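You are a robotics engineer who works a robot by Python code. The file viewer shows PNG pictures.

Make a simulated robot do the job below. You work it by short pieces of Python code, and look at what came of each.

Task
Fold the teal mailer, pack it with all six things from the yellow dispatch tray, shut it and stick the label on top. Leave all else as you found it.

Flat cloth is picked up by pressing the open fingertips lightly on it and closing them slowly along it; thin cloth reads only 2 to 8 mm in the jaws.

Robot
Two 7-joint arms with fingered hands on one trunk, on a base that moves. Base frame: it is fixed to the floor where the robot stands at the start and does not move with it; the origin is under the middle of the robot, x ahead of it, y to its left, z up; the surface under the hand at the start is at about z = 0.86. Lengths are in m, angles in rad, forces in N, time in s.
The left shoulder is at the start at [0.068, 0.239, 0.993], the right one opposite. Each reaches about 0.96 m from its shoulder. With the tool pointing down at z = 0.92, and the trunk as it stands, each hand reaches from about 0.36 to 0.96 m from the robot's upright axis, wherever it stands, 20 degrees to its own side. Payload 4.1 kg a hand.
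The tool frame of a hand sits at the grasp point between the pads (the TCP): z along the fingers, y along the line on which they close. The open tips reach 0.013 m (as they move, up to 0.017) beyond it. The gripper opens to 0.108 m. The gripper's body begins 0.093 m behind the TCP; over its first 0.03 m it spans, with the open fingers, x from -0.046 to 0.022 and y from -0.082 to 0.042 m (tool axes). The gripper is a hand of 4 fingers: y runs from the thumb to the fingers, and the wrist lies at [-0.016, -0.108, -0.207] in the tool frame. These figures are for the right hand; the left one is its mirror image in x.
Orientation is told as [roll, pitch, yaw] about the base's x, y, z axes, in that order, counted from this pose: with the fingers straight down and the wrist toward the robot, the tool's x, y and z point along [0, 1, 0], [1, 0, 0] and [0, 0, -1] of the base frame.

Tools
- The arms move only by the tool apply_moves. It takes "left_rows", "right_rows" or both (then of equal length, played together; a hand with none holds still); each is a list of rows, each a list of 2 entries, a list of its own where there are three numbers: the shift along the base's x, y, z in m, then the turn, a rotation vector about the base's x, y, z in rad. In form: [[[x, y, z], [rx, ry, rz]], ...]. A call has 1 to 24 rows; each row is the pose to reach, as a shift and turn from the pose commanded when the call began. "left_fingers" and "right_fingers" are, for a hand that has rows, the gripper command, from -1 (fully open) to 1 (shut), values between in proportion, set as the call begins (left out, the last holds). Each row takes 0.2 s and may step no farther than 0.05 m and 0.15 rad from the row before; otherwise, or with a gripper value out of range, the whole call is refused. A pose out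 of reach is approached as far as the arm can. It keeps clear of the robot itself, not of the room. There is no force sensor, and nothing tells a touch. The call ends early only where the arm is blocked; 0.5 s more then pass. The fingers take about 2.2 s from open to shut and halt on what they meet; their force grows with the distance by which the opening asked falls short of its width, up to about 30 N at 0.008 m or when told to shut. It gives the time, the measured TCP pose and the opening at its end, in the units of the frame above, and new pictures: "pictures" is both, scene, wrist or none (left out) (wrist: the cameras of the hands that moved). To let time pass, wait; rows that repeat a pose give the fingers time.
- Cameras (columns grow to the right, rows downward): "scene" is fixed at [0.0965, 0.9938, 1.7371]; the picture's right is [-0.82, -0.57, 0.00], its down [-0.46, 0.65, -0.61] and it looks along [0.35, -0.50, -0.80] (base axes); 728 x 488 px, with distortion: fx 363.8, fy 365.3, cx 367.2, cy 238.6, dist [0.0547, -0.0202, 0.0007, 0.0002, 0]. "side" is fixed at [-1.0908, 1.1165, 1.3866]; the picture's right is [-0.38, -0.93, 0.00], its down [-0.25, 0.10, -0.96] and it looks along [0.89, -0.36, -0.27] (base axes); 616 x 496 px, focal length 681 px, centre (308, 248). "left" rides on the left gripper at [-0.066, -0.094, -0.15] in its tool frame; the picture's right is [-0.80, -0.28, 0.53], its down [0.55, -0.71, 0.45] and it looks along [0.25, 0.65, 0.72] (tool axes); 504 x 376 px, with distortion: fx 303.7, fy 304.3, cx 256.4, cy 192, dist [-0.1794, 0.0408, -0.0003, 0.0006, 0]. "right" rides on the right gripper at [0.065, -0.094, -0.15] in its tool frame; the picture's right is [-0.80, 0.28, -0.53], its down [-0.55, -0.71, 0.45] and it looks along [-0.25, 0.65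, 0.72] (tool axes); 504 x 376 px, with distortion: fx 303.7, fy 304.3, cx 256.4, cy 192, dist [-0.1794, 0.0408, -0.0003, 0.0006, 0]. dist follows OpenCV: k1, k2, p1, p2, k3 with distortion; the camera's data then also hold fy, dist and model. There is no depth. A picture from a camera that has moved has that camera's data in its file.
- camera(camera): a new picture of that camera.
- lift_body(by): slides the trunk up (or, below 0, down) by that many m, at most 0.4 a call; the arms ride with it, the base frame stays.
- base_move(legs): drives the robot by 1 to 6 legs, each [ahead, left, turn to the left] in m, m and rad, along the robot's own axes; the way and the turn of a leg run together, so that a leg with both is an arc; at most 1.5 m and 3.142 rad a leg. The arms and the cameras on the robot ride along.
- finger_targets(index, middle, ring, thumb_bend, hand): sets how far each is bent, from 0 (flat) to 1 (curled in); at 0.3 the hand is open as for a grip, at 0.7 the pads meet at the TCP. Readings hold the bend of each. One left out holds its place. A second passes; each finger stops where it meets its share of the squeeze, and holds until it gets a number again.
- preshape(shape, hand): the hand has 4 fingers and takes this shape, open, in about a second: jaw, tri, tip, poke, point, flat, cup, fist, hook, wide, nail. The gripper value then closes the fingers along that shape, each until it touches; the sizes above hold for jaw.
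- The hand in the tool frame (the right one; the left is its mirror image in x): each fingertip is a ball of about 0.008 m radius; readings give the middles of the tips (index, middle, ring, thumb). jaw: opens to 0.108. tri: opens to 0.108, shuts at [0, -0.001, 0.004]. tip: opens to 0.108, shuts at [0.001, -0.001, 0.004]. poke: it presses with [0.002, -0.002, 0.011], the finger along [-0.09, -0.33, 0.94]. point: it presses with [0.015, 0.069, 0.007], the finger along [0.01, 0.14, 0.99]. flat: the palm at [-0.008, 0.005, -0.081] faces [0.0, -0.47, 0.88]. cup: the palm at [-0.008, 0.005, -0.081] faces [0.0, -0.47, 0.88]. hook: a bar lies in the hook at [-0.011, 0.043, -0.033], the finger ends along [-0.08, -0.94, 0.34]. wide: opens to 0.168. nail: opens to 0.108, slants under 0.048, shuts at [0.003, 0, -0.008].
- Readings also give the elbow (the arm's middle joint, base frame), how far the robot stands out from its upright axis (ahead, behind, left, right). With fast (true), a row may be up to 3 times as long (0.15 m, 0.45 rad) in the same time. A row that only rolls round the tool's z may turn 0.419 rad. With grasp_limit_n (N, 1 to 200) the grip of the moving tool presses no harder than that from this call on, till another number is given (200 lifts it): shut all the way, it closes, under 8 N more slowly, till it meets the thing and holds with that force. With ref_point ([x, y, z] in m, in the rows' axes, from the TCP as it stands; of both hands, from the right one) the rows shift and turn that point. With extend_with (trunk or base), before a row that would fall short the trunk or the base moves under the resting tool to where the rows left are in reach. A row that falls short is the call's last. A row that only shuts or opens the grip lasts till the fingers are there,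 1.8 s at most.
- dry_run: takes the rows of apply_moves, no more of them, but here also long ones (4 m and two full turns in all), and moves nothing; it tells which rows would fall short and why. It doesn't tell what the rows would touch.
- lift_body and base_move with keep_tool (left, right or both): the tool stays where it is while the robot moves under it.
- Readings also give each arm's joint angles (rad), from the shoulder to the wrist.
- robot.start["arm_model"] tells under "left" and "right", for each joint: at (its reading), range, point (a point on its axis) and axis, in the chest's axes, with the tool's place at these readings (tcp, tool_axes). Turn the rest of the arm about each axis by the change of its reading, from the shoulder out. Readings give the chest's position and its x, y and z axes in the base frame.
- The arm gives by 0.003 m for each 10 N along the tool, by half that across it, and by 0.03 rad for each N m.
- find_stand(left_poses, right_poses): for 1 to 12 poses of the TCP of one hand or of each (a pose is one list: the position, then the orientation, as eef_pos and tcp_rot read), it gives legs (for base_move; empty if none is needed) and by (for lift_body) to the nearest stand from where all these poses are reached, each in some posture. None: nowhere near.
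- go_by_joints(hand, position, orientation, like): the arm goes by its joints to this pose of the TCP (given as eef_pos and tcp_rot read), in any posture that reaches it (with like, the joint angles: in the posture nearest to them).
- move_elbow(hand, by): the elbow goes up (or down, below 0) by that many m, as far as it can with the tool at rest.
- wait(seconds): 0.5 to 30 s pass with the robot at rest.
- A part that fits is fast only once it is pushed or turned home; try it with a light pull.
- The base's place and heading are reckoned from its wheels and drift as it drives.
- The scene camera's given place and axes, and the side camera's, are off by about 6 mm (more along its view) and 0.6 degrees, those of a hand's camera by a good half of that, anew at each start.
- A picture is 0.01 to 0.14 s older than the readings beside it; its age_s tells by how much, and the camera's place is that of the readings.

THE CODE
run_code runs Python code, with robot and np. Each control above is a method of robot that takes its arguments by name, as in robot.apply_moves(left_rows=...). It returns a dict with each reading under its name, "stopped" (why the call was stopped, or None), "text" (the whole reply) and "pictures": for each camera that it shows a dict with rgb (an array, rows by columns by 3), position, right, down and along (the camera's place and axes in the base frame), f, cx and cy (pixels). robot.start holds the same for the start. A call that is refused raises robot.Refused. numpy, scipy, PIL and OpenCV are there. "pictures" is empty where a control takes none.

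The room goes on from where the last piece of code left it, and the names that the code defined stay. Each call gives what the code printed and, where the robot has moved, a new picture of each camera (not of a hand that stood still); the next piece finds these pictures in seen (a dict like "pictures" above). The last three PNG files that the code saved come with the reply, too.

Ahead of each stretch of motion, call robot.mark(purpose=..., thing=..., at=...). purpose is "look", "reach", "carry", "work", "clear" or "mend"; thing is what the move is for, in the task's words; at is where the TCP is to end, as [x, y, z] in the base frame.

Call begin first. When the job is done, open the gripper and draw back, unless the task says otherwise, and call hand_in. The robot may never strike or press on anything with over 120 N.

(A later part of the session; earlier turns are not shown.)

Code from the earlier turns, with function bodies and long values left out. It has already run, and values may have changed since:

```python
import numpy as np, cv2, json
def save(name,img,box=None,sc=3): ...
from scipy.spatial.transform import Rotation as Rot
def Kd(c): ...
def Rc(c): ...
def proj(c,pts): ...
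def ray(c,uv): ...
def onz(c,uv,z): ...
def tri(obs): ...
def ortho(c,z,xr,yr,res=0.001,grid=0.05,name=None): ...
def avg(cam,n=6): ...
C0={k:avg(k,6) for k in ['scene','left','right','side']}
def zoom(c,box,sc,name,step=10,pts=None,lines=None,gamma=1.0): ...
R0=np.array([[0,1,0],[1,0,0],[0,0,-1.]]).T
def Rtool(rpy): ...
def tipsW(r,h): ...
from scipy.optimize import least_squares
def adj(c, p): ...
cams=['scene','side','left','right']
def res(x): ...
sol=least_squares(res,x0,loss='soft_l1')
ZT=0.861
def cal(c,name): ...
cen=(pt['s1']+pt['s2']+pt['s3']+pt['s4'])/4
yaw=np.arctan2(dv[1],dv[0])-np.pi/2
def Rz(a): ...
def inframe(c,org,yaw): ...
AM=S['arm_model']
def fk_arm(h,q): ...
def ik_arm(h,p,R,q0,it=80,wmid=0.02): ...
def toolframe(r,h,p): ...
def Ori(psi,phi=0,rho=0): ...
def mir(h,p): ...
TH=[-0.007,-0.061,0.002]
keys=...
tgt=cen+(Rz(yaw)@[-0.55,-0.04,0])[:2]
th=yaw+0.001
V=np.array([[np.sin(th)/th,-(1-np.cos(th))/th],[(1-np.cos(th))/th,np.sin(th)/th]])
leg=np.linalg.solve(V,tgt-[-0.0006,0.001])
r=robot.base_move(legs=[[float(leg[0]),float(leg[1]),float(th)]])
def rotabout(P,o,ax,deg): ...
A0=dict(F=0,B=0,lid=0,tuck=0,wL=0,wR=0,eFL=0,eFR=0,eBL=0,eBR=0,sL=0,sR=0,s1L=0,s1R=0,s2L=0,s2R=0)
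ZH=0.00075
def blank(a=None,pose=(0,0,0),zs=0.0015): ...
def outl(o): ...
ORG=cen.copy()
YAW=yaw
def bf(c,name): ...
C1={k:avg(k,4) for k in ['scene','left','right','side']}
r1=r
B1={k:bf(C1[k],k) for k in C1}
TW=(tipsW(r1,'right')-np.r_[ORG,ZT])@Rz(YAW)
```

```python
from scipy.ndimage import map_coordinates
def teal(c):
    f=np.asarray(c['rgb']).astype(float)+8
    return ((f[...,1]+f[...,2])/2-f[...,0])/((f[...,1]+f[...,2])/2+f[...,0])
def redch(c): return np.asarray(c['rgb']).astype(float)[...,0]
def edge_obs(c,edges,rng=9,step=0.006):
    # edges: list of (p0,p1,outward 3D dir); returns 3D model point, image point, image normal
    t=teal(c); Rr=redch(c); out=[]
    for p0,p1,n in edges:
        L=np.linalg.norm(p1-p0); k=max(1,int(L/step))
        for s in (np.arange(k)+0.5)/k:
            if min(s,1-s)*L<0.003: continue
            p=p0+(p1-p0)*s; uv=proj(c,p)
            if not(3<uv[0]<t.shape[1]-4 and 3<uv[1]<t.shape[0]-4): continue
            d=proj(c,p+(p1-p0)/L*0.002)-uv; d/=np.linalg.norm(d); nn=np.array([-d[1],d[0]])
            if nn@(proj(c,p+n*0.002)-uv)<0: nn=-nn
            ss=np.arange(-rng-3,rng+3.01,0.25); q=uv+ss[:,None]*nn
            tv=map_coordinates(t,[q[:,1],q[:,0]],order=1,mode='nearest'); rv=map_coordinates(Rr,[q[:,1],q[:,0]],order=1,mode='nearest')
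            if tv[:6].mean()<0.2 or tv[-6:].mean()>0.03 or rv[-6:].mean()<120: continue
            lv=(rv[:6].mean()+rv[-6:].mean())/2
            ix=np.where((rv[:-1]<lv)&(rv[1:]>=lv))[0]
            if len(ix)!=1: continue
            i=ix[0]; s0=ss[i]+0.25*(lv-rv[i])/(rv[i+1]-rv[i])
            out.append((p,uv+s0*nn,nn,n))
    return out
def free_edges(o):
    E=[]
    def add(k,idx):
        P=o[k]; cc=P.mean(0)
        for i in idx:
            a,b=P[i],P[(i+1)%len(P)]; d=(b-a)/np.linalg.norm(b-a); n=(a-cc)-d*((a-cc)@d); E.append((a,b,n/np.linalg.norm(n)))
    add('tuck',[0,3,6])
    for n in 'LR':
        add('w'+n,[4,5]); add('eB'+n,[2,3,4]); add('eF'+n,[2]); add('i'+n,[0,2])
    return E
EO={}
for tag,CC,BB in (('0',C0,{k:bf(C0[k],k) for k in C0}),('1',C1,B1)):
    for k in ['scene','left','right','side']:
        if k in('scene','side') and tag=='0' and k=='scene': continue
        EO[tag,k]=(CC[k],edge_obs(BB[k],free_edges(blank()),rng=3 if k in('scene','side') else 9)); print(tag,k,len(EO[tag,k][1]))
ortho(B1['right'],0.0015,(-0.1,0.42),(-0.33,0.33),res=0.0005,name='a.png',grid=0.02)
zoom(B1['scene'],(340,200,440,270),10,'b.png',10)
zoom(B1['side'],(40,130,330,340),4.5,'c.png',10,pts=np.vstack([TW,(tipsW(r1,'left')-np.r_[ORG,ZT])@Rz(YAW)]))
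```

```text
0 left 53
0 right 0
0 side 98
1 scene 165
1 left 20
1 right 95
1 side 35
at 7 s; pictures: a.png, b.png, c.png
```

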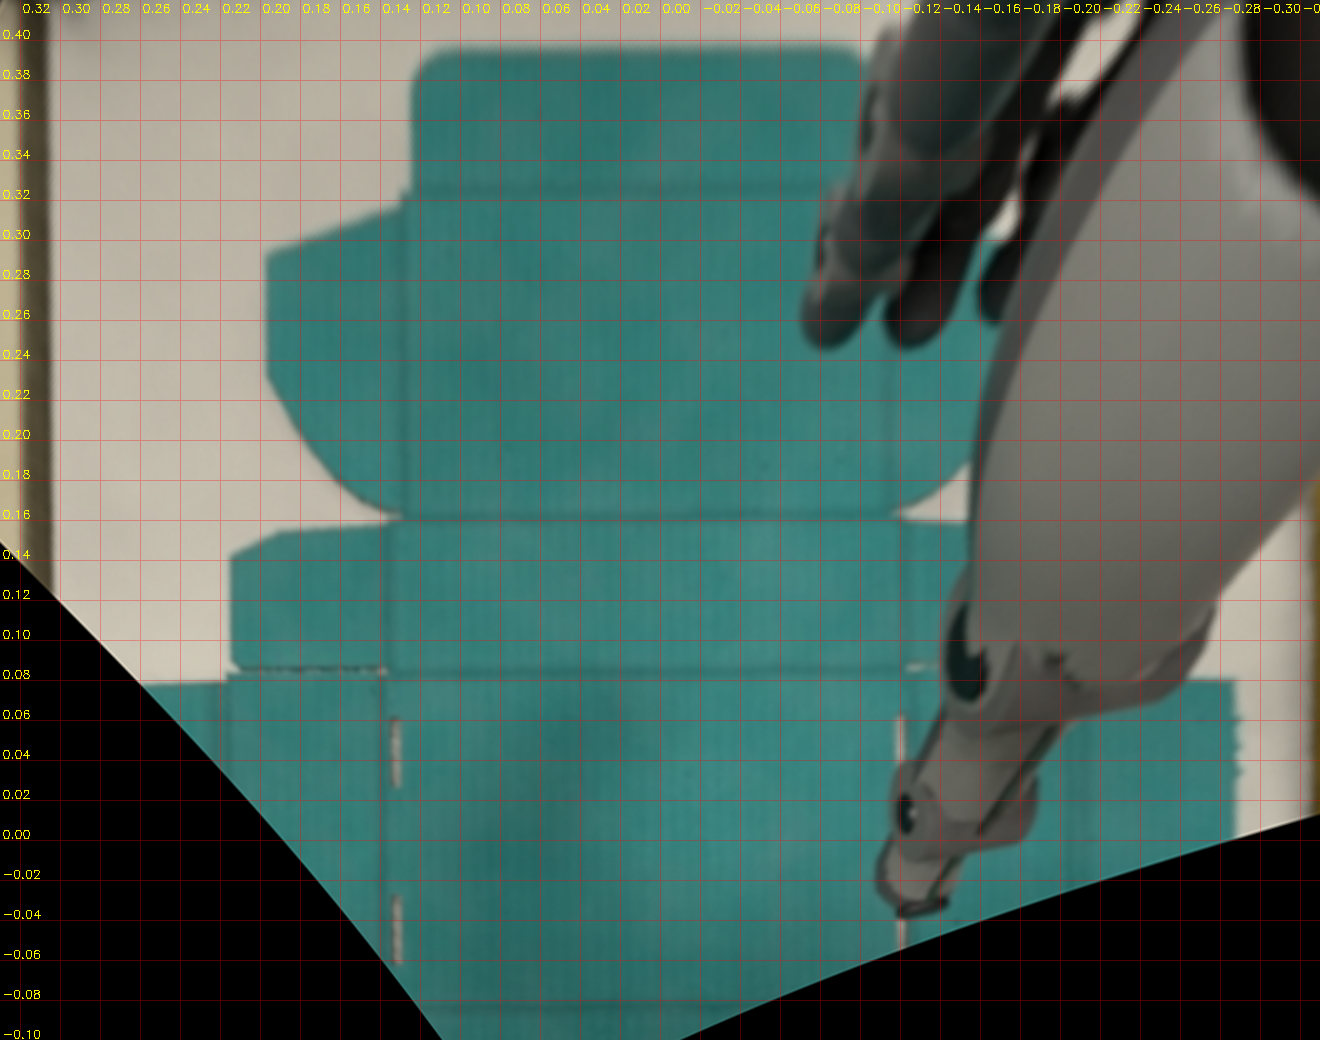

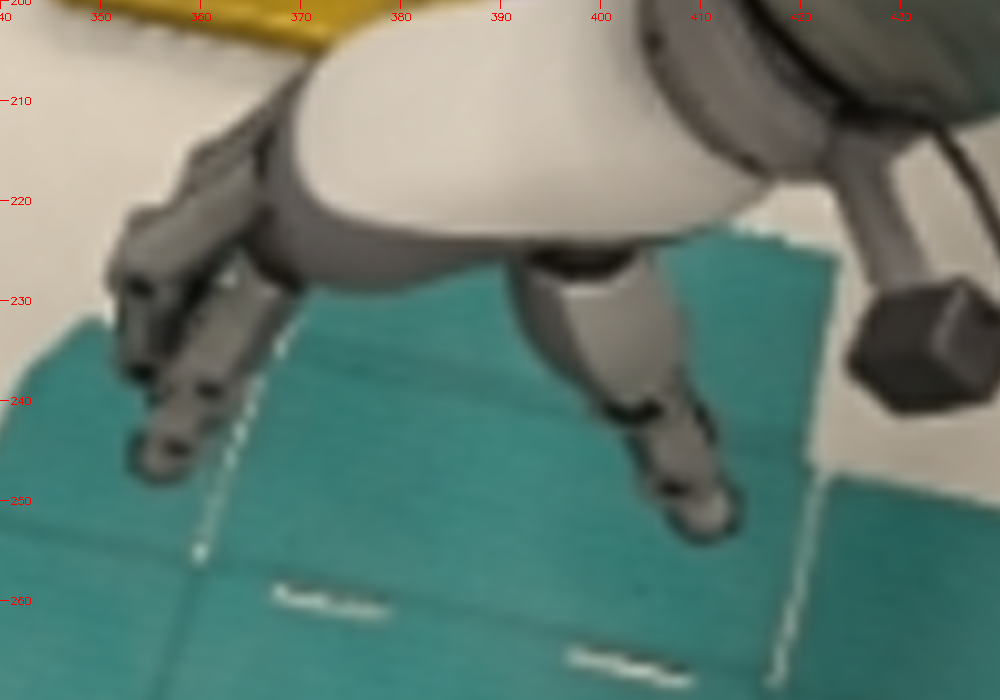

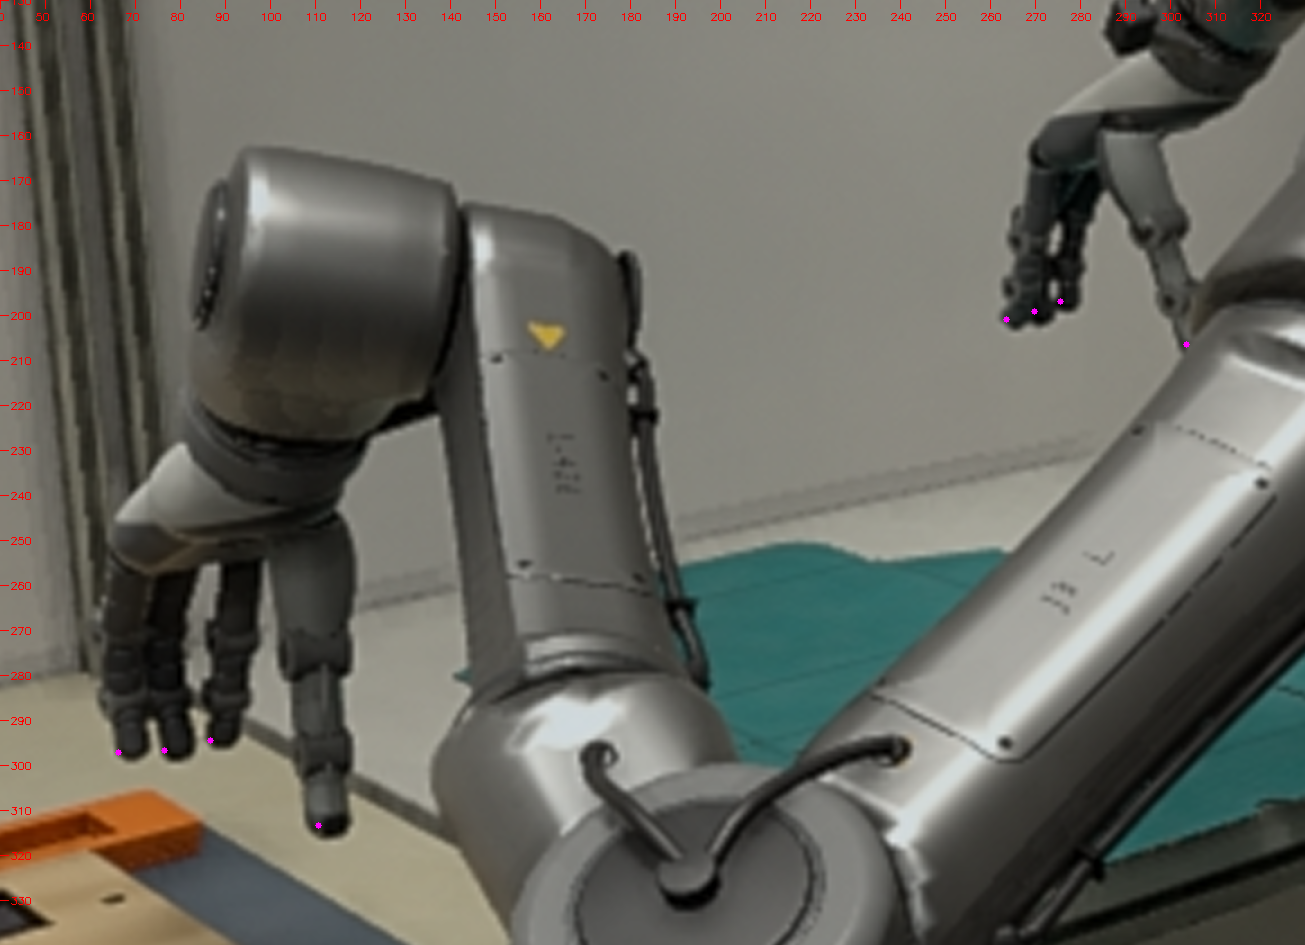

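```python
T1=np.vstack([tipsW(r1,'left'),tipsW(r1,'right')])
known1=[('scene',T1[4],(356.1,245.3)),('scene',T1[7],(410.5,251.0)),('side',T1[4],(265.3,200.2)),('side',T1[5],(271.2,199.2)),('side',T1[6],(277.2,196.3)),
('side',T1[2],(69.2,294.6)),('side',T1[1],(79,294.6)),('side',T1[0],(89.3,292)),('side',T1[3],(112.5,311))]
xprev=sol.x.copy(); NB=len(xprev)
def res2(x,parts=False):
    r=list(res(x[:NB]))
    z=x[24]; bp=x[NB:NB+3]; dp=x[NB+3:NB+6]; bias=x[NB+6:NB+10]
    r+=list((dp-bp)/[0.02,0.02,0.02])+list(bias/0.7)
    W=lambda p,f: np.asarray(p)@Rz(f[2]).T+[f[0],f[1],z]
    pr={}
    for (tag,k),(c,obs) in EO.items():
        if not obs: continue
        i=cams.index(k); cc=adj(c,x[6*i:6*i+6]); f=dp if (tag=='1' and i>1) else bp
        Pm=np.array([o[0] for o in obs]); N=np.array([o[3] for o in obs])
        Pw=W(Pm,f); facing=((N@Rz(f[2]).T)*(cc['position']-Pw)).sum(1)>0
        Pw[facing,2]-=0.0013
        e=((proj(cc,Pw)-np.array([o[1] for o in obs]))*np.array([o[2] for o in obs])).sum(1)+bias[i]
        pr[tag,k]=e; r+=list(e/(0.8 if i<2 else 1.5))
    for k,p,uv in known1:
        i=cams.index(k); cc=adj(C1[k],x[6*i:6*i+6])
        pb=(p-[dp[0],dp[1],z])@Rz(dp[2]); r+=list((proj(cc,W(pb,bp))-uv)/0.7)
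    return pr if parts else np.array(r)
s2=least_squares(res2,np.r_[xprev,cen,yaw,cen,yaw,0,0,0,0],loss='soft_l1'); x=s2.x
cov=np.linalg.inv(s2.jac.T@s2.jac); sd=np.sqrt(np.diag(cov))
np.set_printoptions(precision=4)
print(x[:24].reshape(4,6)); print('z',x[24],sd[24]); print(x[NB:],sd[NB:])
for k,e in res2(x,True).items(): print(k,e.mean().round(2),e.std().round(2))
print(res2(x)[-18:].round(1))
CAL={c:x[6*i:6*i+6].copy() for i,c in enumerate(cams)}
ZT=x[24]; cen=x[NB:NB+2].copy(); yaw=x[NB+2]; ORG=x[NB+3:NB+5].copy(); YAW=x[NB+5]
B1={k:bf(C1[k],k) for k in C1}
zoom(B1['right'],(0,0,504,376),2.6,'a.png',20,lines=outl(blank()))
zoom(bf(C0['left'],'left') if False else inframe(cal(C0['left'],'left'),cen,yaw),(200,100,504,376),4,'b.png',20,lines=outl(blank()))
ortho(B1['scene'],0.0,(-0.2,-0.06),(-0.4,0.34),res=0.0005,name='c.png',grid=0.02)
```

```text
[[-0.0015  0.0038 -0.0085 -0.0009 -0.0052 -0.003 ]
 [-0.0046 -0.0015 -0.0047  0.0063  0.0056  0.0061]
 [-0.0016 -0.0047  0.0007 -0.0062  0.0038  0.0058]
 [ 0.0061  0.0006 -0.0009 -0.0002  0.0055  0.002 ]]
z 0.860014151071074 0.0007013636816678319
[0.345  0.6025 0.3472 0.3414 0.6086 0.3511 0.1481 0.2393 0.9338 0.628 ] [0.001  0.0009 0.0022 0.0011 0.0008 0.0025 0.122  0.1178 0.3641 0.5378]
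('0', 'left') -0.01 0.2
('0', 'side') -0.0 0.12
('1', 'scene') -0.0 0.17
('1', 'left') -0.11 0.33
('1', 'right') -0.04 0.71
('1', 'side') -0.0 0.11
[-0.3  0.4 -0.9 -0.7  0.3 -0.   0.8 -1.   0.5 -0.2 -0.6  0.5  0.1  0.1 -0.2  0.6  0.3  0.2]
at 7 s; pictures: a.png, b.png, c.png
```

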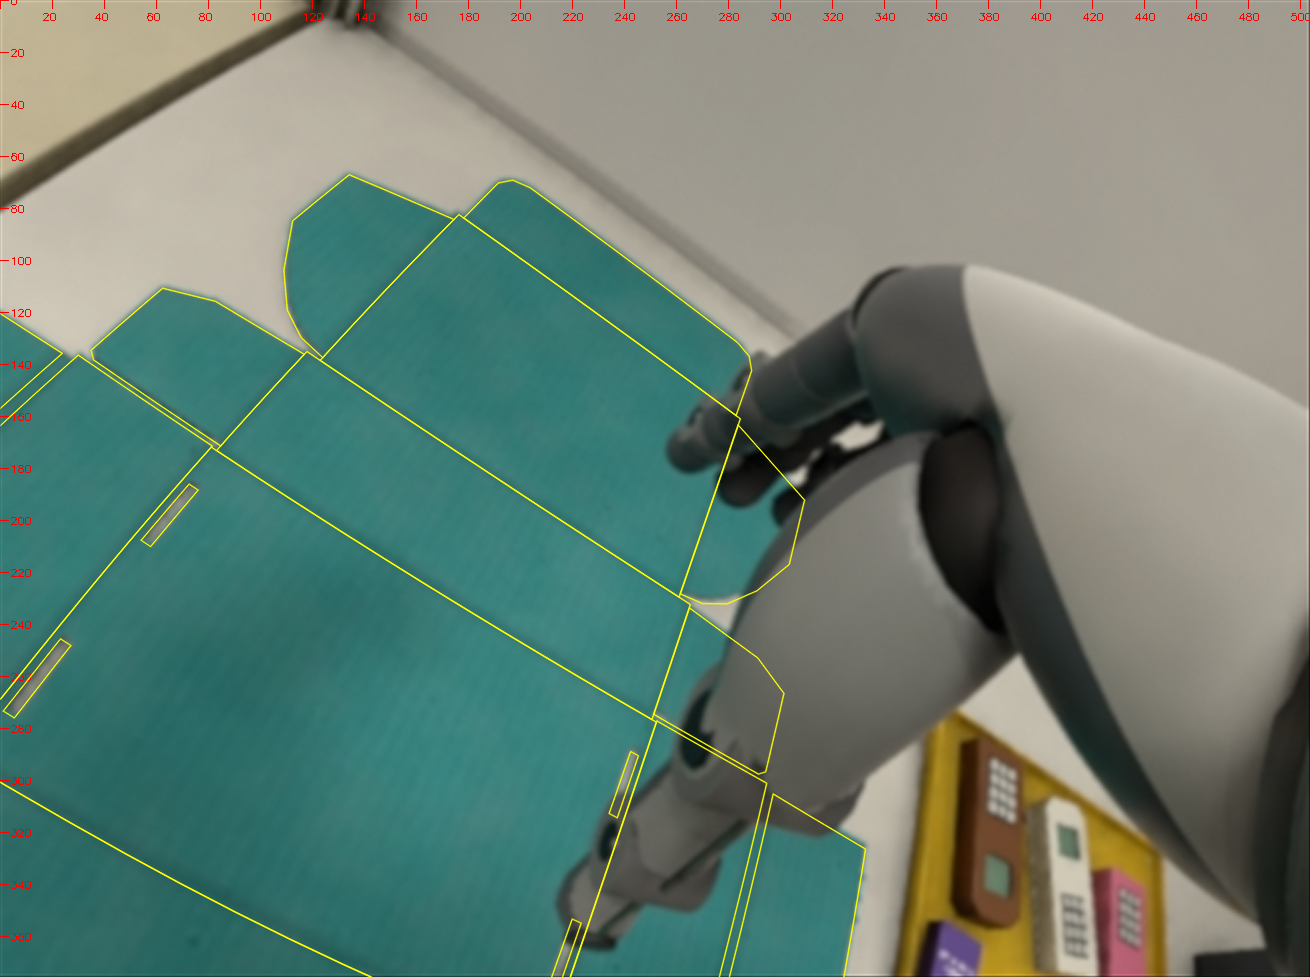

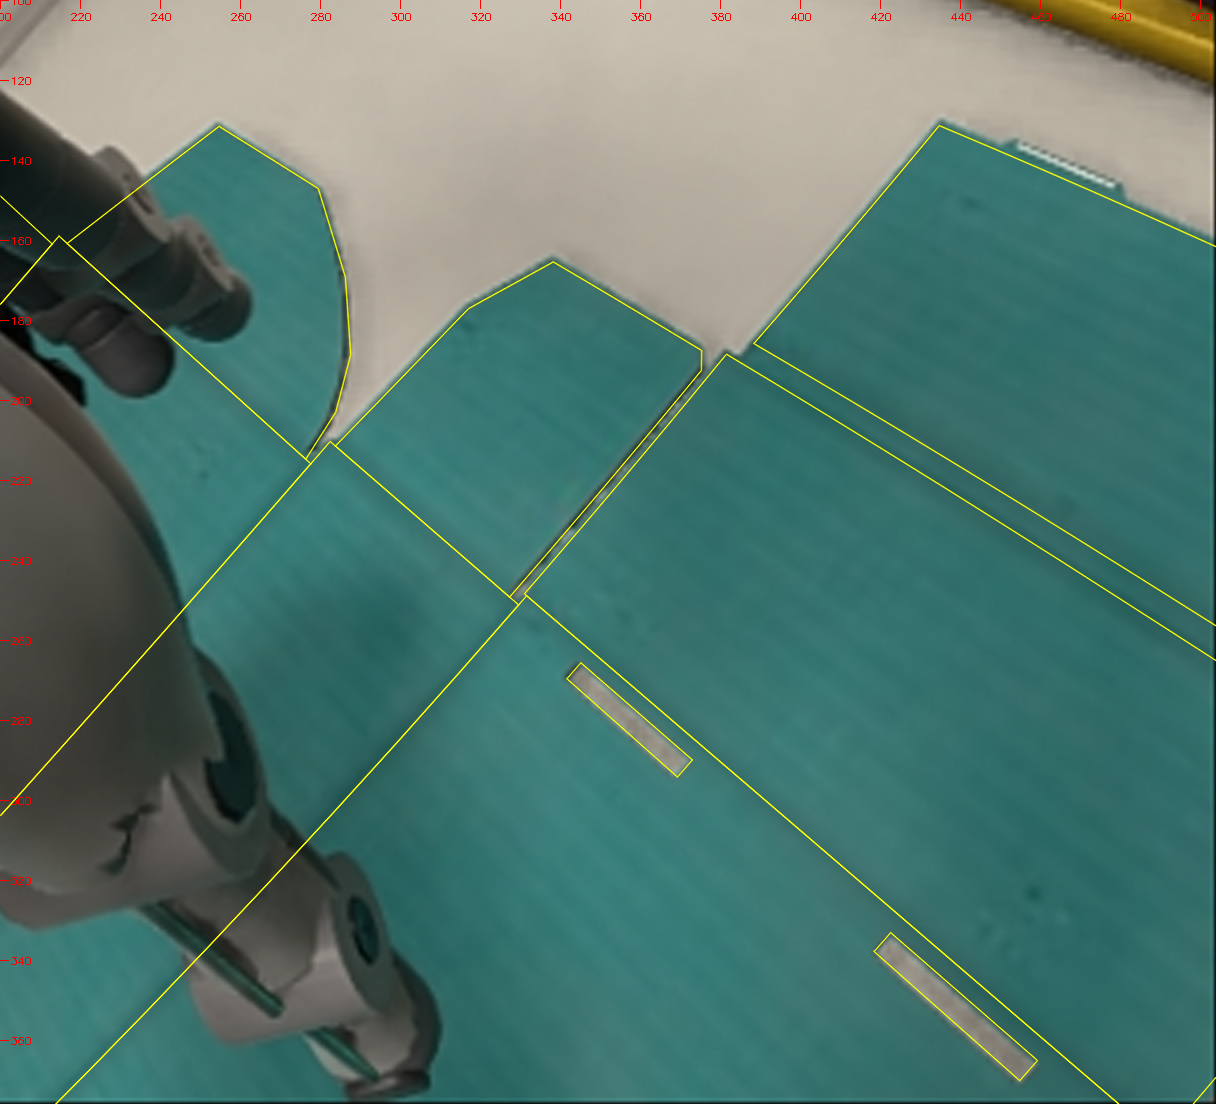

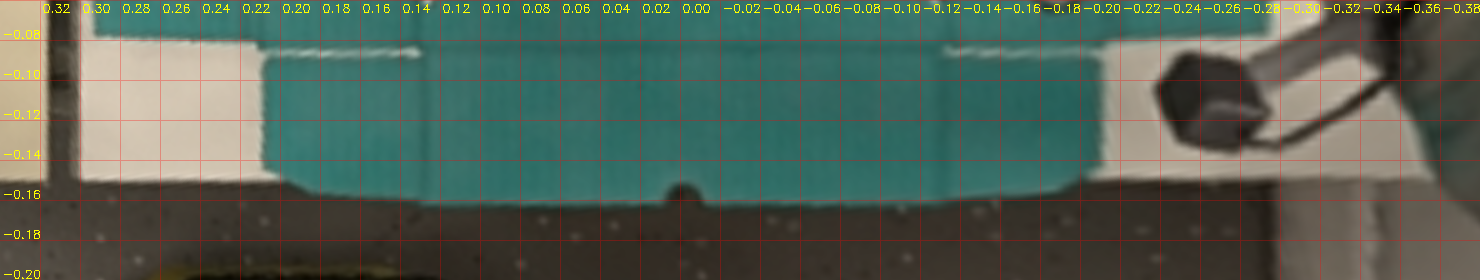

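```python
from scipy.spatial.transform import Slerp
LAST=r1
def b2w(p): return Rz(YAW)@np.array(p,float)+np.r_[ORG,ZT]
def w2b(p): return (np.array(p,float)-np.r_[ORG,ZT])@Rz(YAW)
def meas(h,r=None):
    r=r or LAST; return w2b(r[h+'_eef_pos']),Rz(YAW).T@Rtool(r[h+'_tcp_rot'])
def tips(h,r=None):
    r=r or LAST; p,R=meas(h,r); return p+np.array(r[h+'_fingertips'])@R.T
CMD={h:meas(h) for h in('left','right')}
def rpyof(R): return Rot.from_matrix(Rz(YAW)@R@R0.T).as_euler('xyz')
def WP(p,R,off=(0,0,0),v=None): return (np.array(p,float),R,np.array(off,float),v)
def plan(h,wps,v=0.04,w=0.13,start=None):
    p0,Ra=start or CMD[h]; out=[]
    for p,R,off,vv in wps:
        vv=vv or v; a=p0+Ra@off; ang=Rot.from_matrix(R@Ra.T).magnitude()
        n=max(1,int(np.ceil(max(np.linalg.norm(p-a)/vv,ang/w,np.linalg.norm(p-R@off-p0)/0.046)-1e-6)))
        sl=Slerp([0,1],Rot.from_matrix([Ra,R]))
        for k in range(1,n+1):
            Rk=sl(k/n).as_matrix(); out.append((a+(p-a)*k/n-Rk@off,Rk))
        p0,Ra=out[-1]
    return out
def resample(h,seq,n):
    full=[CMD[h]]+list(seq); t=np.linspace(0,1,len(full)); sl=Slerp(t,Rot.from_matrix([s[1] for s in full])); Pp=np.array([s[0] for s in full])
    return [(np.array([np.interp(u,t,Pp[:,i]) for i in range(3)]),sl(u).as_matrix()) for u in np.linspace(0,1,n+1)[1:]]
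def rows(h,seq):
    p0,Ra=CMD[h]; Q=Rz(YAW)
    return [[[float(a) for a in Q@(p-p0)],[float(a) for a in Q@Rot.from_matrix(R@Ra.T).as_rotvec()]] for p,R in seq]
def status(hs=('left','right')):
    for h in hs:
        p,R=meas(h); print(h,'tcp',p.round(4),'err mm',((p-CMD[h][0])*1000).round(1),'deg',np.degrees(Rot.from_matrix(R@CMD[h][1].T).as_rotvec()).round(1),'open',LAST[h+'_opening'],'bend',LAST[h+'_bend'],'\n   q',LAST[h+'_joint angles'],'elbow',w2b(LAST[h+'_elbow']).round(3),'\n   tips',tips(h).round(4).tolist(),'\n   tool tips',LAST[h+'_fingertips'])
def run(L=None,R=None,lf=None,rf=None,quiet=False,sync=True,**kw):
    global LAST
    seqs={h:s for h,s in(('left',L),('right',R)) if s}
    n=max(len(s) for s in seqs.values())
    for h in seqs:
        if len(seqs[h])<n: seqs[h]=resample(h,seqs[h],n) if sync else list(seqs[h])+[seqs[h][-1]]*(n-len(seqs[h]))
    i=0; nch=int(np.ceil(n/24)); sz=int(np.ceil(n/nch))
    while i<n:
        a=dict(kw)
        for h,s in seqs.items(): a[h+'_rows']=rows(h,s[i:i+sz])
        if i==0:
            if lf is not None: a['left_fingers']=lf
            if rf is not None: a['right_fingers']=rf
        LAST=robot.apply_moves(**a)
        for h,s in seqs.items(): CMD[h]=s[i:i+sz][-1]
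        if LAST['stopped']:
            print('STOPPED',LAST['stopped']); print(LAST['text']); status(seqs.keys())
            for h in seqs: CMD[h]=meas(h)
            return False
        i+=sz
    if not quiet: print('t',LAST['time_s']); status(seqs.keys())
    return True
def dry(L=None,R=None):
    a={}; seqs={h:s for h,s in(('left',L),('right',R)) if s}; n=min(24,max(len(s) for s in seqs.values()))
    for h,s in seqs.items(): a[h+'_rows']=rows(h,resample(h,s,n) if len(s)!=n else s)
    print(robot.dry_run(**a)['text'])
def mark(purpose,thing,p): robot.mark(purpose=purpose,thing=thing,at=[float(a) for a in b2w(p)])
def chestT(r=None):
    r=r or LAST; A=np.array(r['chest axes']); return np.array(r['chest position']),A
print(LAST['chest axes'])
def chest():
    c=np.array(LAST['chest position']); return c,Rz(LAST['robot x, y, heading'][2])@Rot.from_rotvec([-0.0017,0.003,0]).as_matrix()
def b2c(p,R): c,A=chest(); return (b2w(p)-c)@A,A.T@Rz(YAW)@R
def c2b(p): c,A=chest(); return w2b(np.array(p)@A.T+c)
for h in('left','right'): print(h,c2b(fk_arm(h,LAST[h+'_joint angles'])[0]),meas(h)[0])
THR=np.array([-0.0064,-0.0614,0.0023])
Rpre=Ori(25,45); ppre=np.array([-0.2,-0.07,0.15])
pc,Rcx=b2c(ppre,Rpre)
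for q0 in ([0.3,0.7,-0.7,2.2,0.3,-0.7,0.6],[0.0,0.6,0.0,2.2,1.0,-0.5,-0.5]):
    q,e,pts=ik_arm('right',pc,Rcx,q0,120,0.02); print(q,e,c2b(pts[3]))
    qa=np.array(LAST['right_joint angles'])
    for t in np.linspace(0,1,7):
        p,R,pts,_=fk_arm('right',qa+(q-qa)*t); print('  ',c2b(p),c2b(pts[5]),c2b(pts[3]))
```

```text
[[0.9396, 0.3422, -0.0031], [-0.3422, 0.9396, -0.0014], [0.0025, 0.0024, 1.0]]
left [-0.12    0.4852  0.1304] [-0.1179  0.4874  0.1292]
right [-0.0058 -0.03    0.2146] [-0.0024 -0.0297  0.2134]
[-0.1123  0.4361 -1.2166  2.4933 -0.8742 -1.1156  0.6824] 0.10451543221584256 [-0.5133 -0.4059 -0.006 ]
   [-0.0058 -0.03    0.2146] [-0.1143 -0.0459  0.4214] [-0.0918 -0.3777  0.4172]
   [-0.1385  0.0649  0.1365] [-0.1407 -0.0658  0.3307] [-0.0997 -0.3946  0.3089]
   [-0.2465  0.1224  0.1751] [-0.1836 -0.0857  0.2618] [-0.1384 -0.4097  0.2058]
   [-0.2576  0.1255  0.2512] [-0.2343 -0.1045  0.2142] [-0.2052 -0.4203  0.1164]
   [-0.1972  0.079   0.266 ] [-0.2862 -0.1216  0.1845] [-0.295  -0.4242  0.048 ]
   [-0.1524  0.0074  0.1867] [-0.3358 -0.137   0.1687] [-0.4005 -0.4198  0.0061]
   [-0.192  -0.0602  0.06  ] [-0.3818 -0.1506  0.1631] [-0.513  -0.4061 -0.0059]
[-0.2031  0.3714 -1.1636  2.4933 -0.8269 -1.0493  0.5684] 0.1094933761851284 [-0.5486 -0.3813 -0.0094]
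   [-0.0058 -0.03    0.2146] [-0.1143 -0.0459  0.4214] [-0.0918 -0.3777  0.4172]
   [-0.1451  0.0659  0.1342] [-0.1422 -0.0643  0.3288] [-0.1002 -0.3926  0.3022]
   [-0.2564  0.1242  0.1765] [-0.1865 -0.0832  0.2598] [-0.143  -0.4053  0.1932]
   [-0.2648  0.127   0.257 ] [-0.2376 -0.1013  0.213 ] [-0.2168 -0.4128  0.1003]
   [-0.199   0.0794  0.2713] [-0.2889 -0.1184  0.1841] [-0.3153 -0.4124  0.0319]
   [-0.1525  0.0081  0.1866] [-0.3376 -0.1341  0.1684] [-0.4292 -0.4024 -0.0057]
   [-0.1965 -0.0549  0.0555] [-0.3829 -0.1483  0.1621] [-0.5481 -0.3817 -0.0094]
at 7 s; pictures: none, as the robot has not moved
```

```python
def track(h,seq,q0,every=3,wmid=0.01):
    q=np.array(q0,float); rg=np.array(AM[h]['range'])
    for i,(p,R) in enumerate(seq):
        pc,Rx=b2c(p,R); q,e,pts=ik_arm(h,pc,Rx,q,25,wmid)
        if i%every==0 or i==len(seq)-1 or e>0.002: print(i,'e%.3f'%e,q.round(2),'mg %.2f'%np.minimum(q-rg[:,0],rg[:,1]-q).min(),'elb',c2b(pts[3]).round(2),'wr',c2b(pts[5]).round(2))
    return q
def arcF(th,r=0.068,Y=-0.06,o=0.0088):
    t=np.radians(th); return np.array([-0.0842-r*np.cos(t)-o*np.sin(t),Y,ZH+r*np.sin(t)-o*np.cos(t)])
Rpre=Ori(35,58); ppre=np.array([-0.14,-0.05,0.125])
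pc,Rcx=b2c(ppre,Rpre)
for q0 in ([0.3,0.7,-0.7,2.2,0.3,-0.7,0.6],[0.0,0.6,0.0,2.2,1.0,-0.5,-0.5],[0.2,1.0,-0.5,2.2,0.5,-0.5,0]):
    qpre,e,pts=ik_arm('right',pc,Rcx,q0,120,0.02); print(qpre,e,c2b(pts[3]))
qa=np.array(LAST['right_joint angles'])
for t in np.linspace(0,1,9):
    p,R,pts,_=fk_arm('right',qa+(qpre-qa)*t); print('  ',c2b(p),c2b(p+R@THR),c2b(pts[5]),c2b(pts[3]))
w=[WP((-0.178,-0.06,0.025),Ori(28,68),THR),WP((-0.178,-0.06,-0.014),Ori(22,73),THR),WP((-0.161,-0.06,-0.017),Ori(22,73),THR),WP((-0.161,-0.06,0.009),Ori(22,72),THR)]
w+=[WP(arcF(t),Ori(22+(t-30)/100*10,70-(t-30)/100*18),THR) for t in (30,45,60,75,90,105,120,130)]
seq=plan('right',w,start=(ppre,Rpre)); track('right',seq,qpre,2)
sL=plan('left',[WP((0.01,0.10,0.08),Ori(-70,1)),WP((0.02,0.06,0.011),Ori(-70,1))]); track('left',sL,LAST['left_joint angles'],2)
```

```text
[-0.2157  0.3985 -0.8603  2.4423 -0.6293 -0.4404  0.6598] 4.962694537910889e-16 [-0.5451 -0.3966 -0.0051]
[-0.3103  0.2626 -0.8058  2.4933 -0.3015 -0.4553  0.2308] 0.004933997709632341 [-0.5808 -0.3451 -0.0113]
[-0.2735  0.3182 -0.8286  2.4757 -0.4387 -0.4407  0.4064] 3.509647058535739e-16 [-0.5673 -0.3665 -0.0097]
   [-0.0058 -0.03    0.2146] [-0.0673 -0.0362  0.2122] [-0.1143 -0.0459  0.4214] [-0.0918 -0.3777  0.4172]
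   [-0.116   0.0358  0.1498] [-0.1734  0.0287  0.1714] [-0.1331 -0.0598  0.3628] [-0.0948 -0.3879  0.328 ]
   [-0.2191  0.0856  0.159 ] [-0.2597  0.0748  0.2042] [-0.1561 -0.0762  0.3161] [-0.1185 -0.3972  0.2408]
   [-0.2749  0.1107  0.2174] [-0.2864  0.0919  0.2752] [-0.1801 -0.0945  0.2784] [-0.1621 -0.4042  0.1604]
   [-0.2701  0.1073  0.2816] [-0.2489  0.0774  0.3314] [-0.2041 -0.1146  0.2465] [-0.2234 -0.4076  0.0913]
   [-0.221   0.0787  0.3114] [-0.1787  0.0388  0.3323] [-0.2286 -0.1357  0.2177] [-0.2991 -0.4062  0.0374]
   [-0.1624  0.0345  0.2878] [-0.122  -0.0089  0.2705] [-0.2551 -0.1572  0.1906] [-0.3849 -0.3992  0.0015]
   [-0.1287 -0.0123  0.2175] [-0.1136 -0.0497  0.1706] [-0.2857 -0.178   0.1652] [-0.476  -0.386  -0.0144]
   [-0.14  -0.05   0.125] [-0.1614 -0.0728  0.0717] [-0.3214 -0.1969  0.1429] [-0.5673 -0.3665 -0.0097]
0 e0.000 [-0.44  0.21 -0.79  2.36 -0.55 -0.17  0.38] mg 0.15 elb [-0.63 -0.32  0.  ] wr [-0.34 -0.18  0.1 ]
2 e0.000 [-0.67 -0.01 -0.69  2.16 -0.58  0.27  0.25] mg 0.35 elb [-0.69 -0.23  0.03] wr [-0.37 -0.16  0.03]
4 e0.000 [-0.66 -0.08 -0.63  2.05 -0.52  0.39  0.16] mg 0.32 elb [-0.68 -0.2   0.03] wr [-0.36 -0.15 -0.  ]
6 e0.000 [-0.6  -0.06 -0.69  2.19 -0.57  0.15  0.22] mg 0.33 elb [-0.67 -0.21  0.02] wr [-0.34 -0.15  0.05]
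8 e0.000 [-0.41  0.04 -0.74  2.28 -0.59 -0.18  0.34] mg 0.23 elb [-0.61 -0.26 -0.01] wr [-0.31 -0.16  0.1 ]
10 e0.000 [-0.17  0.15 -0.75  2.31 -0.5  -0.46  0.43] mg 0.20 elb [-0.52 -0.31 -0.03] wr [-0.27 -0.16  0.14]
12 e0.000 [ 0.01  0.24 -0.73  2.28 -0.37 -0.61  0.49] mg 0.24 elb [-0.45 -0.34 -0.02] wr [-0.22 -0.17  0.15]
13 e0.000 [ 0.06  0.27 -0.73  2.25 -0.32 -0.63  0.51] mg 0.26 elb [-0.43 -0.35 -0.02] wr [-0.21 -0.17  0.15]
0 e0.000 [-0.24  1.09  0.4   2.38  1.09 -1.39  0.39] mg 0.14 elb [-0.52  0.55  0.19] wr [-0.21  0.48  0.33]
2 e0.000 [-0.11  1.15  0.2   2.41  1.12 -1.32  0.35] mg 0.10 elb [-0.48  0.56  0.2 ] wr [-0.18  0.43  0.32]
4 e0.000 [ 0.09  1.16 -0.05  2.41  1.14 -1.27  0.3 ] mg 0.11 elb [-0.42  0.56  0.2 ] wr [-0.14  0.38  0.31]
6 e0.000 [ 0.32  1.11 -0.29  2.37  1.17 -1.26  0.2 ] mg 0.15 elb [-0.36  0.54  0.2 ] wr [-0.1   0.33  0.3 ]
8 e0.000 [ 0.52  1.   -0.48  2.28  1.21 -1.27  0.08] mg 0.23 elb [-0.29  0.5   0.19] wr [-0.06  0.27  0.29]
10 e0.000 [ 0.69  0.86 -0.63  2.15  1.27 -1.27 -0.08] mg 0.36 elb [-0.23  0.46  0.18] wr [-0.01  0.21  0.29]
12 e0.000 [ 0.68  0.79 -0.72  2.08  1.16 -1.21 -0.09] mg 0.43 elb [-0.23  0.44  0.16] wr [-0.01  0.18  0.24]
13 e0.000 [ 0.67  0.75 -0.77  2.04  1.12 -1.17 -0.1 ] mg 0.47 elb [-0.23  0.42  0.15] wr [-0.    0.17  0.22]
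at 7 s; pictures: none, as the robot has not moved
```

```python
mark('reach','teal mailer front wall',(-0.13,-0.04,0.04))
LAST=robot.go_by_joints(hand='right',position=[float(a) for a in b2w(ppre)],orientation=[float(a) for a in rpyof(Rpre)],like=[float(a) for a in qpre])
print(LAST['stopped']); CMD['right']=(ppre,Rpre); status(['right'])
if not LAST['stopped'] and np.linalg.norm(meas('right')[0]-ppre)<0.004:
    sL=plan('left',[WP((0.012,0.09,0.07),Ori(-70,1)),WP((0.02,0.06,0.022),Ori(-70,1),v=0.03),WP((0.02,0.06,0.0125),Ori(-70,1),v=0.005)])
    sR=plan('right',[WP((-0.18,-0.06,0.025),Ori(28,68),THR),WP((-0.176,-0.06,-0.016),Ori(22,73),THR,0.02)])
    run(sL,sR)
```

```text
None
right tcp [-0.1408 -0.0493  0.1242] err mm [-0.8  0.7 -0.8] deg [-0.3  0.2  0.1] open 0.1079 bend [0.3, 0.3, 0.3, 0.3] 
   q [1.065, 0.798, -2.112, 2.391, -1.141, -1.548, 1.96] elbow [-0.163 -0.478  0.236] 
   tips [[-0.1164, -0.0205, 0.1735], [-0.1059, -0.0368, 0.1746], [-0.0976, -0.0531, 0.1765], [-0.1624, -0.0724, 0.0711]] 
   tool tips [[0.0094, 0.0612, 0.0045], [-0.01, 0.0617, 0.0032], [-0.0281, 0.0619, 0.0], [-0.0064, -0.0614, 0.0023]]
t 15.9
left tcp [0.0196 0.0603 0.0152] err mm [-0.4  0.3  2.7] deg [-0.1 -0.1  0.1] open 0.1074 bend [0.3, 0.3, 0.3, 0.3] 
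   q [0.595, 0.651, -0.635, 2.053, 1.07, -1.312, -0.15] elbow [-0.239  0.4    0.117] 
   tips [[0.0325, -0.0004, 0.0126], [0.0493, 0.0043, 0.0127], [0.0674, 0.0119, 0.0164], [0.0053, 0.1201, 0.012]] 
   tool tips [[-0.0087, 0.0614, 0.0038], [0.0086, 0.0628, 0.0037], [0.0283, 0.0619, 0.0], [0.0071, -0.0611, 0.002]]
right tcp [-0.1644 -0.0489  0.045 ] err mm [-0.6 -0.8  1.6] deg [-0.1  0.1 -0.1] open 0.1079 bend [0.3, 0.3, 0.3, 0.3] 
   q [0.646, 0.606, -1.93, 1.997, -1.51, -1.681, 1.918] elbow [-0.25  -0.446  0.09 ] 
   tips [[-0.1472, -0.0319, 0.1021], [-0.141, -0.0503, 0.103], [-0.1371, -0.0682, 0.1042], [-0.1768, -0.0608, -0.0144]] 
   tool tips [[0.0094, 0.0612, 0.0045], [-0.01, 0.0617, 0.0032], [-0.0281, 0.0619, 0.0], [-0.0064, -0.0614, 0.0023]]
at 16 s; pictures: scene, right, left, side
```

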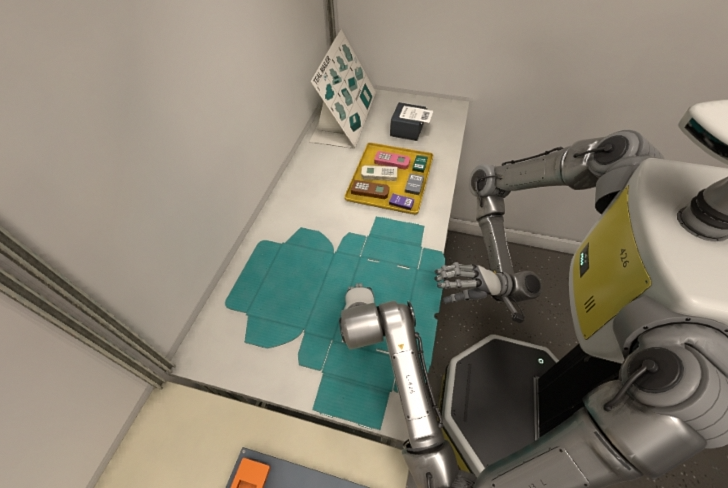

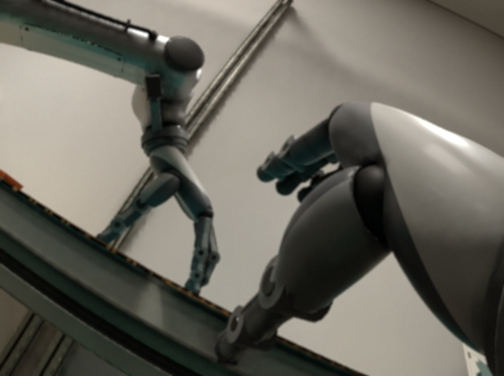

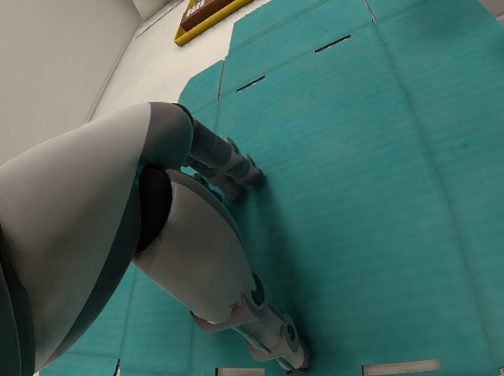

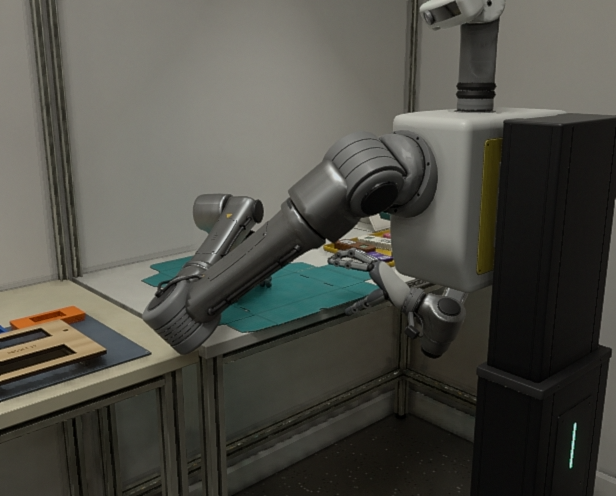

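```python
def grab(names=('scene','left','right','side'),n=3):
    return {k:bf(avg(k,n),k) for k in names}
V=grab()
print(V['right']['position'],V['left']['position'])
TT=np.vstack([tips('left'),tips('right')])
zoom(V['right'],(60,170,300,376),5.5,'a.png',20,pts=TT,gamma=0.6,lines=[[(-0.162,0.13,0.0015),(-0.162,-0.13,0.0015)],[(-0.15,0.3,-0.025),(-0.15,-0.13,-0.025)]])
zoom(V['left'],(150,0,504,376),3,'b.png',20,pts=TT,lines=outl(blank()))
zoom(V['scene'],(330,130,470,330),6,'c.png',10,pts=TT)
VT0=V['scene']
```

```text
[-0.3434 -0.0528 -0.0031] [-0.0665  0.1275  0.1616]
at 16 s; pictures: a.png, b.png, c.png
```

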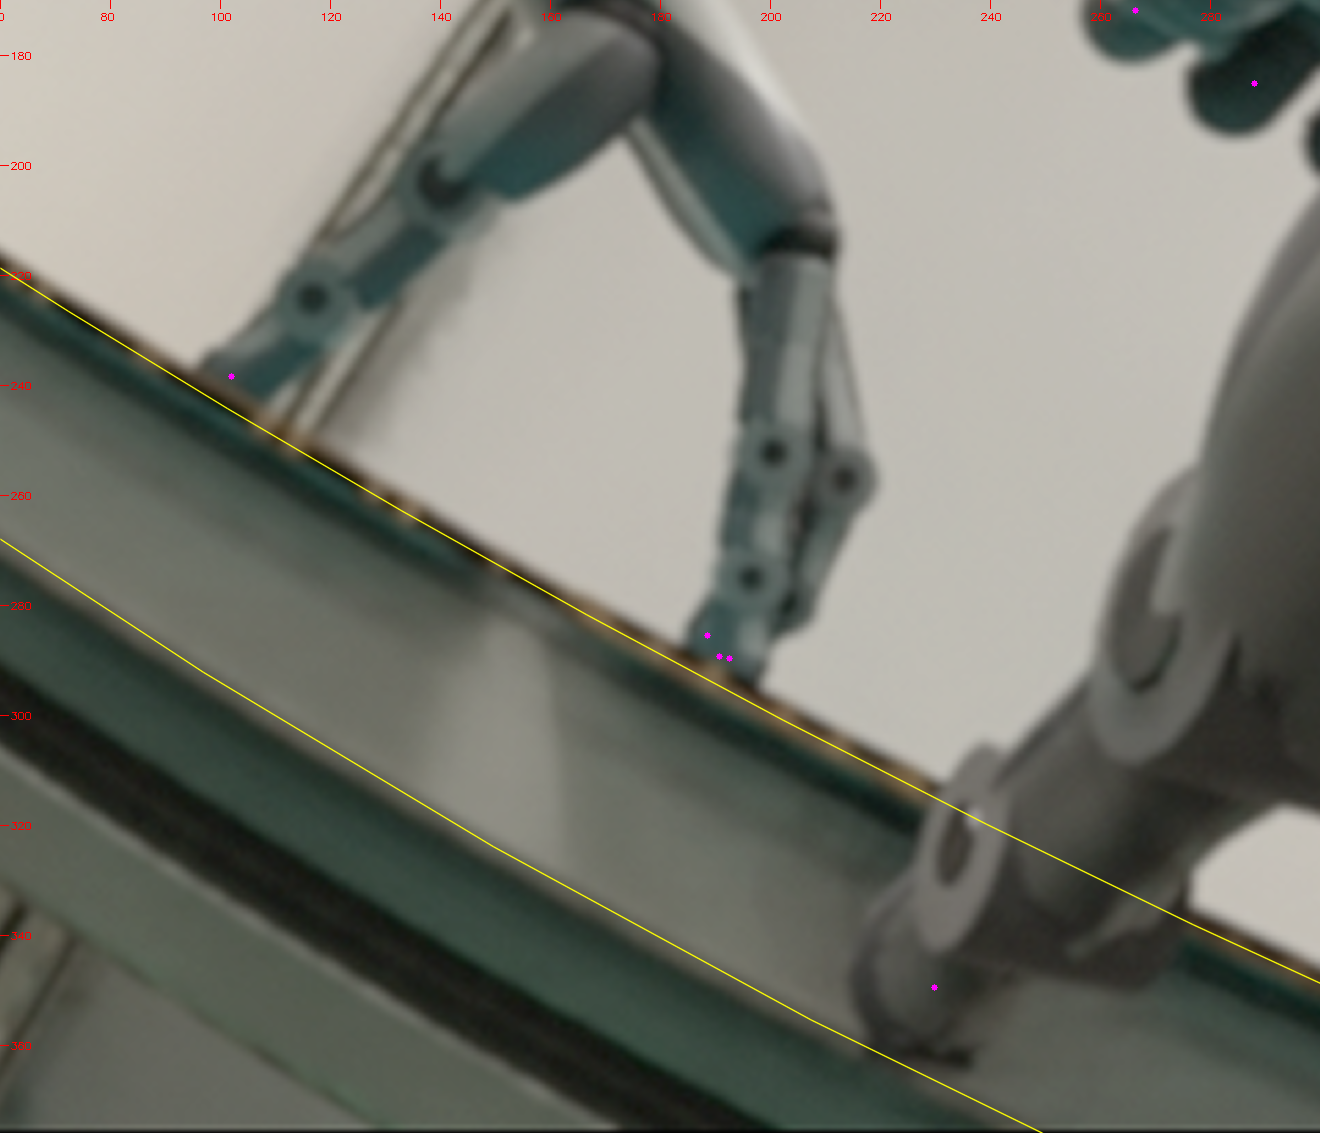

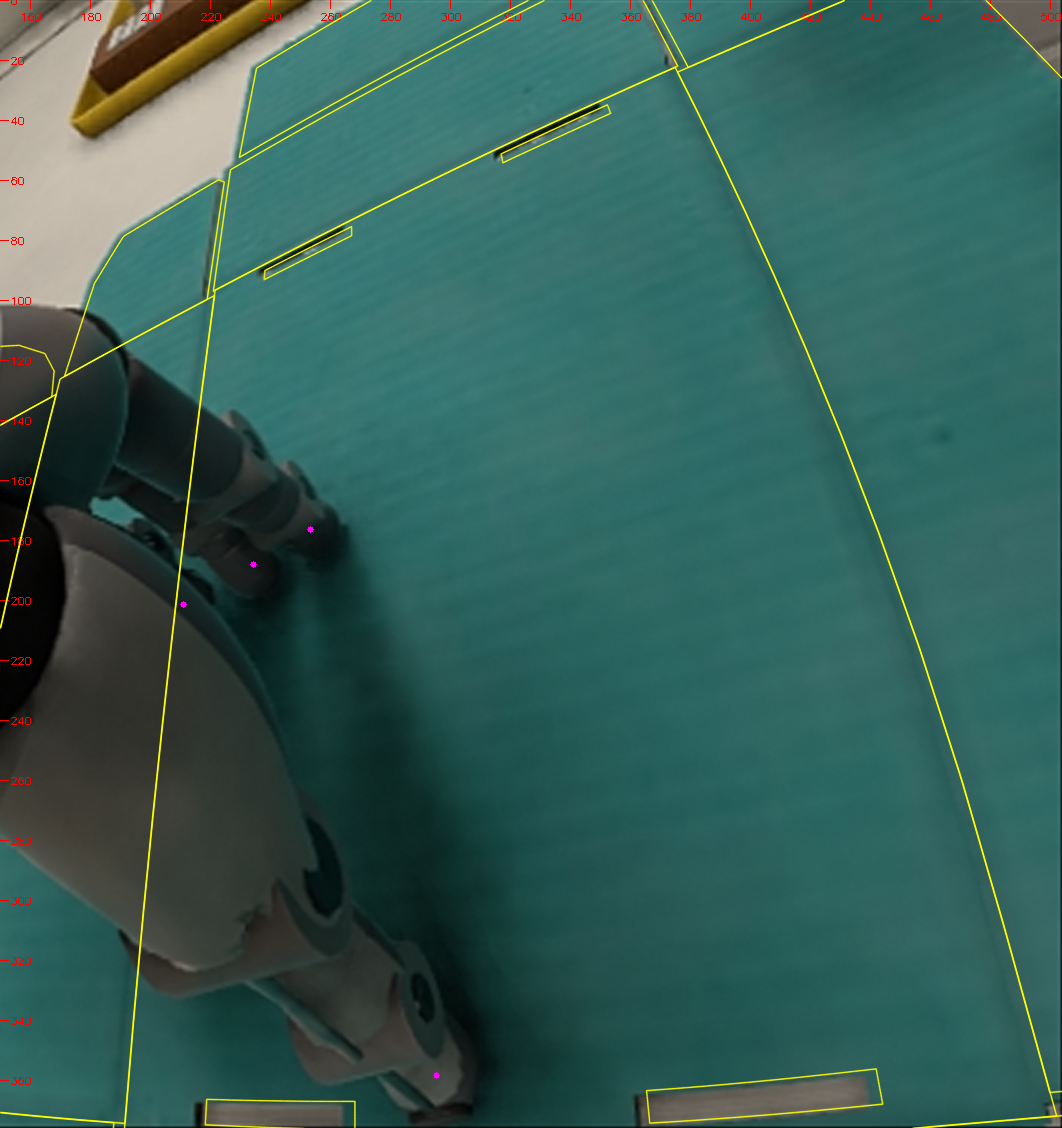

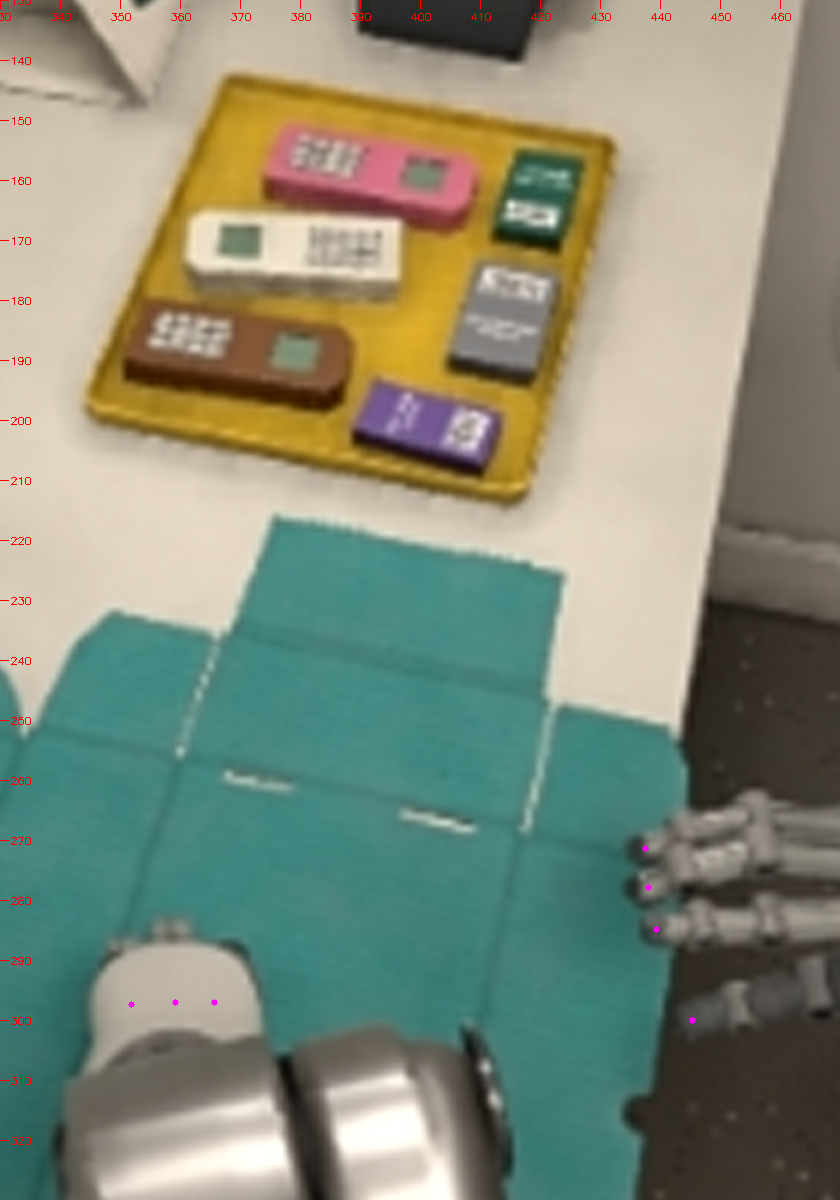

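```python
ZH=0.0013
w=[WP((-0.1605,-0.06,-0.019),Ori(22,73),THR,0.016),WP((-0.160,-0.06,0.001),Ori(22,73),THR,0.012),WP((-0.156,-0.06,0.010),Ori(22,72),THR,0.012)]
w+=[WP(arcF(t,o=0.0095),Ori(22+(t-25)/100*10,70-(t-25)/100*18),THR) for t in (25,37,50,63,76,89,100,110,118)]
sF=plan('right',w); track('right',sF,LAST['right_joint angles'],2,0.0); dry(R=sF)
```

```text
0 e0.000 [ 0.67  0.61 -1.91  1.96 -1.48 -1.66  1.97] mg 0.34 elb [-0.24 -0.45  0.1 ] wr [-0.36 -0.15 -0.  ]
2 e0.000 [ 0.68  0.62 -1.91  2.02 -1.47 -1.66  1.92] mg 0.35 elb [-0.24 -0.45  0.1 ] wr [-0.35 -0.15  0.02]
4 e0.000 [ 0.72  0.64 -1.88  2.1  -1.38 -1.63  1.87] mg 0.38 elb [-0.23 -0.45  0.12] wr [-0.34 -0.15  0.05]
6 e0.000 [ 0.79  0.7  -1.85  2.21 -1.25 -1.56  1.85] mg 0.31 elb [-0.21 -0.46  0.14] wr [-0.32 -0.16  0.09]
8 e0.000 [ 0.88  0.76 -1.82  2.26 -1.1  -1.46  1.87] mg 0.25 elb [-0.19 -0.48  0.18] wr [-0.29 -0.16  0.13]
10 e0.000 [ 0.96  0.81 -1.79  2.26 -0.96 -1.35  1.92] mg 0.26 elb [-0.18 -0.49  0.21] wr [-0.25 -0.17  0.15]
12 e0.000 [ 1.01  0.84 -1.78  2.22 -0.88 -1.25  1.96] mg 0.29 elb [-0.17 -0.49  0.23] wr [-0.22 -0.17  0.15]
every row is in reach
right fingertips at the last pose, as now bent (base frame): [[0.34, 0.599, 1.023], [0.355, 0.588, 1.024], [0.367, 0.574, 1.026], [0.306, 0.531, 0.926]]
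at 16 s; pictures: scene, side
```

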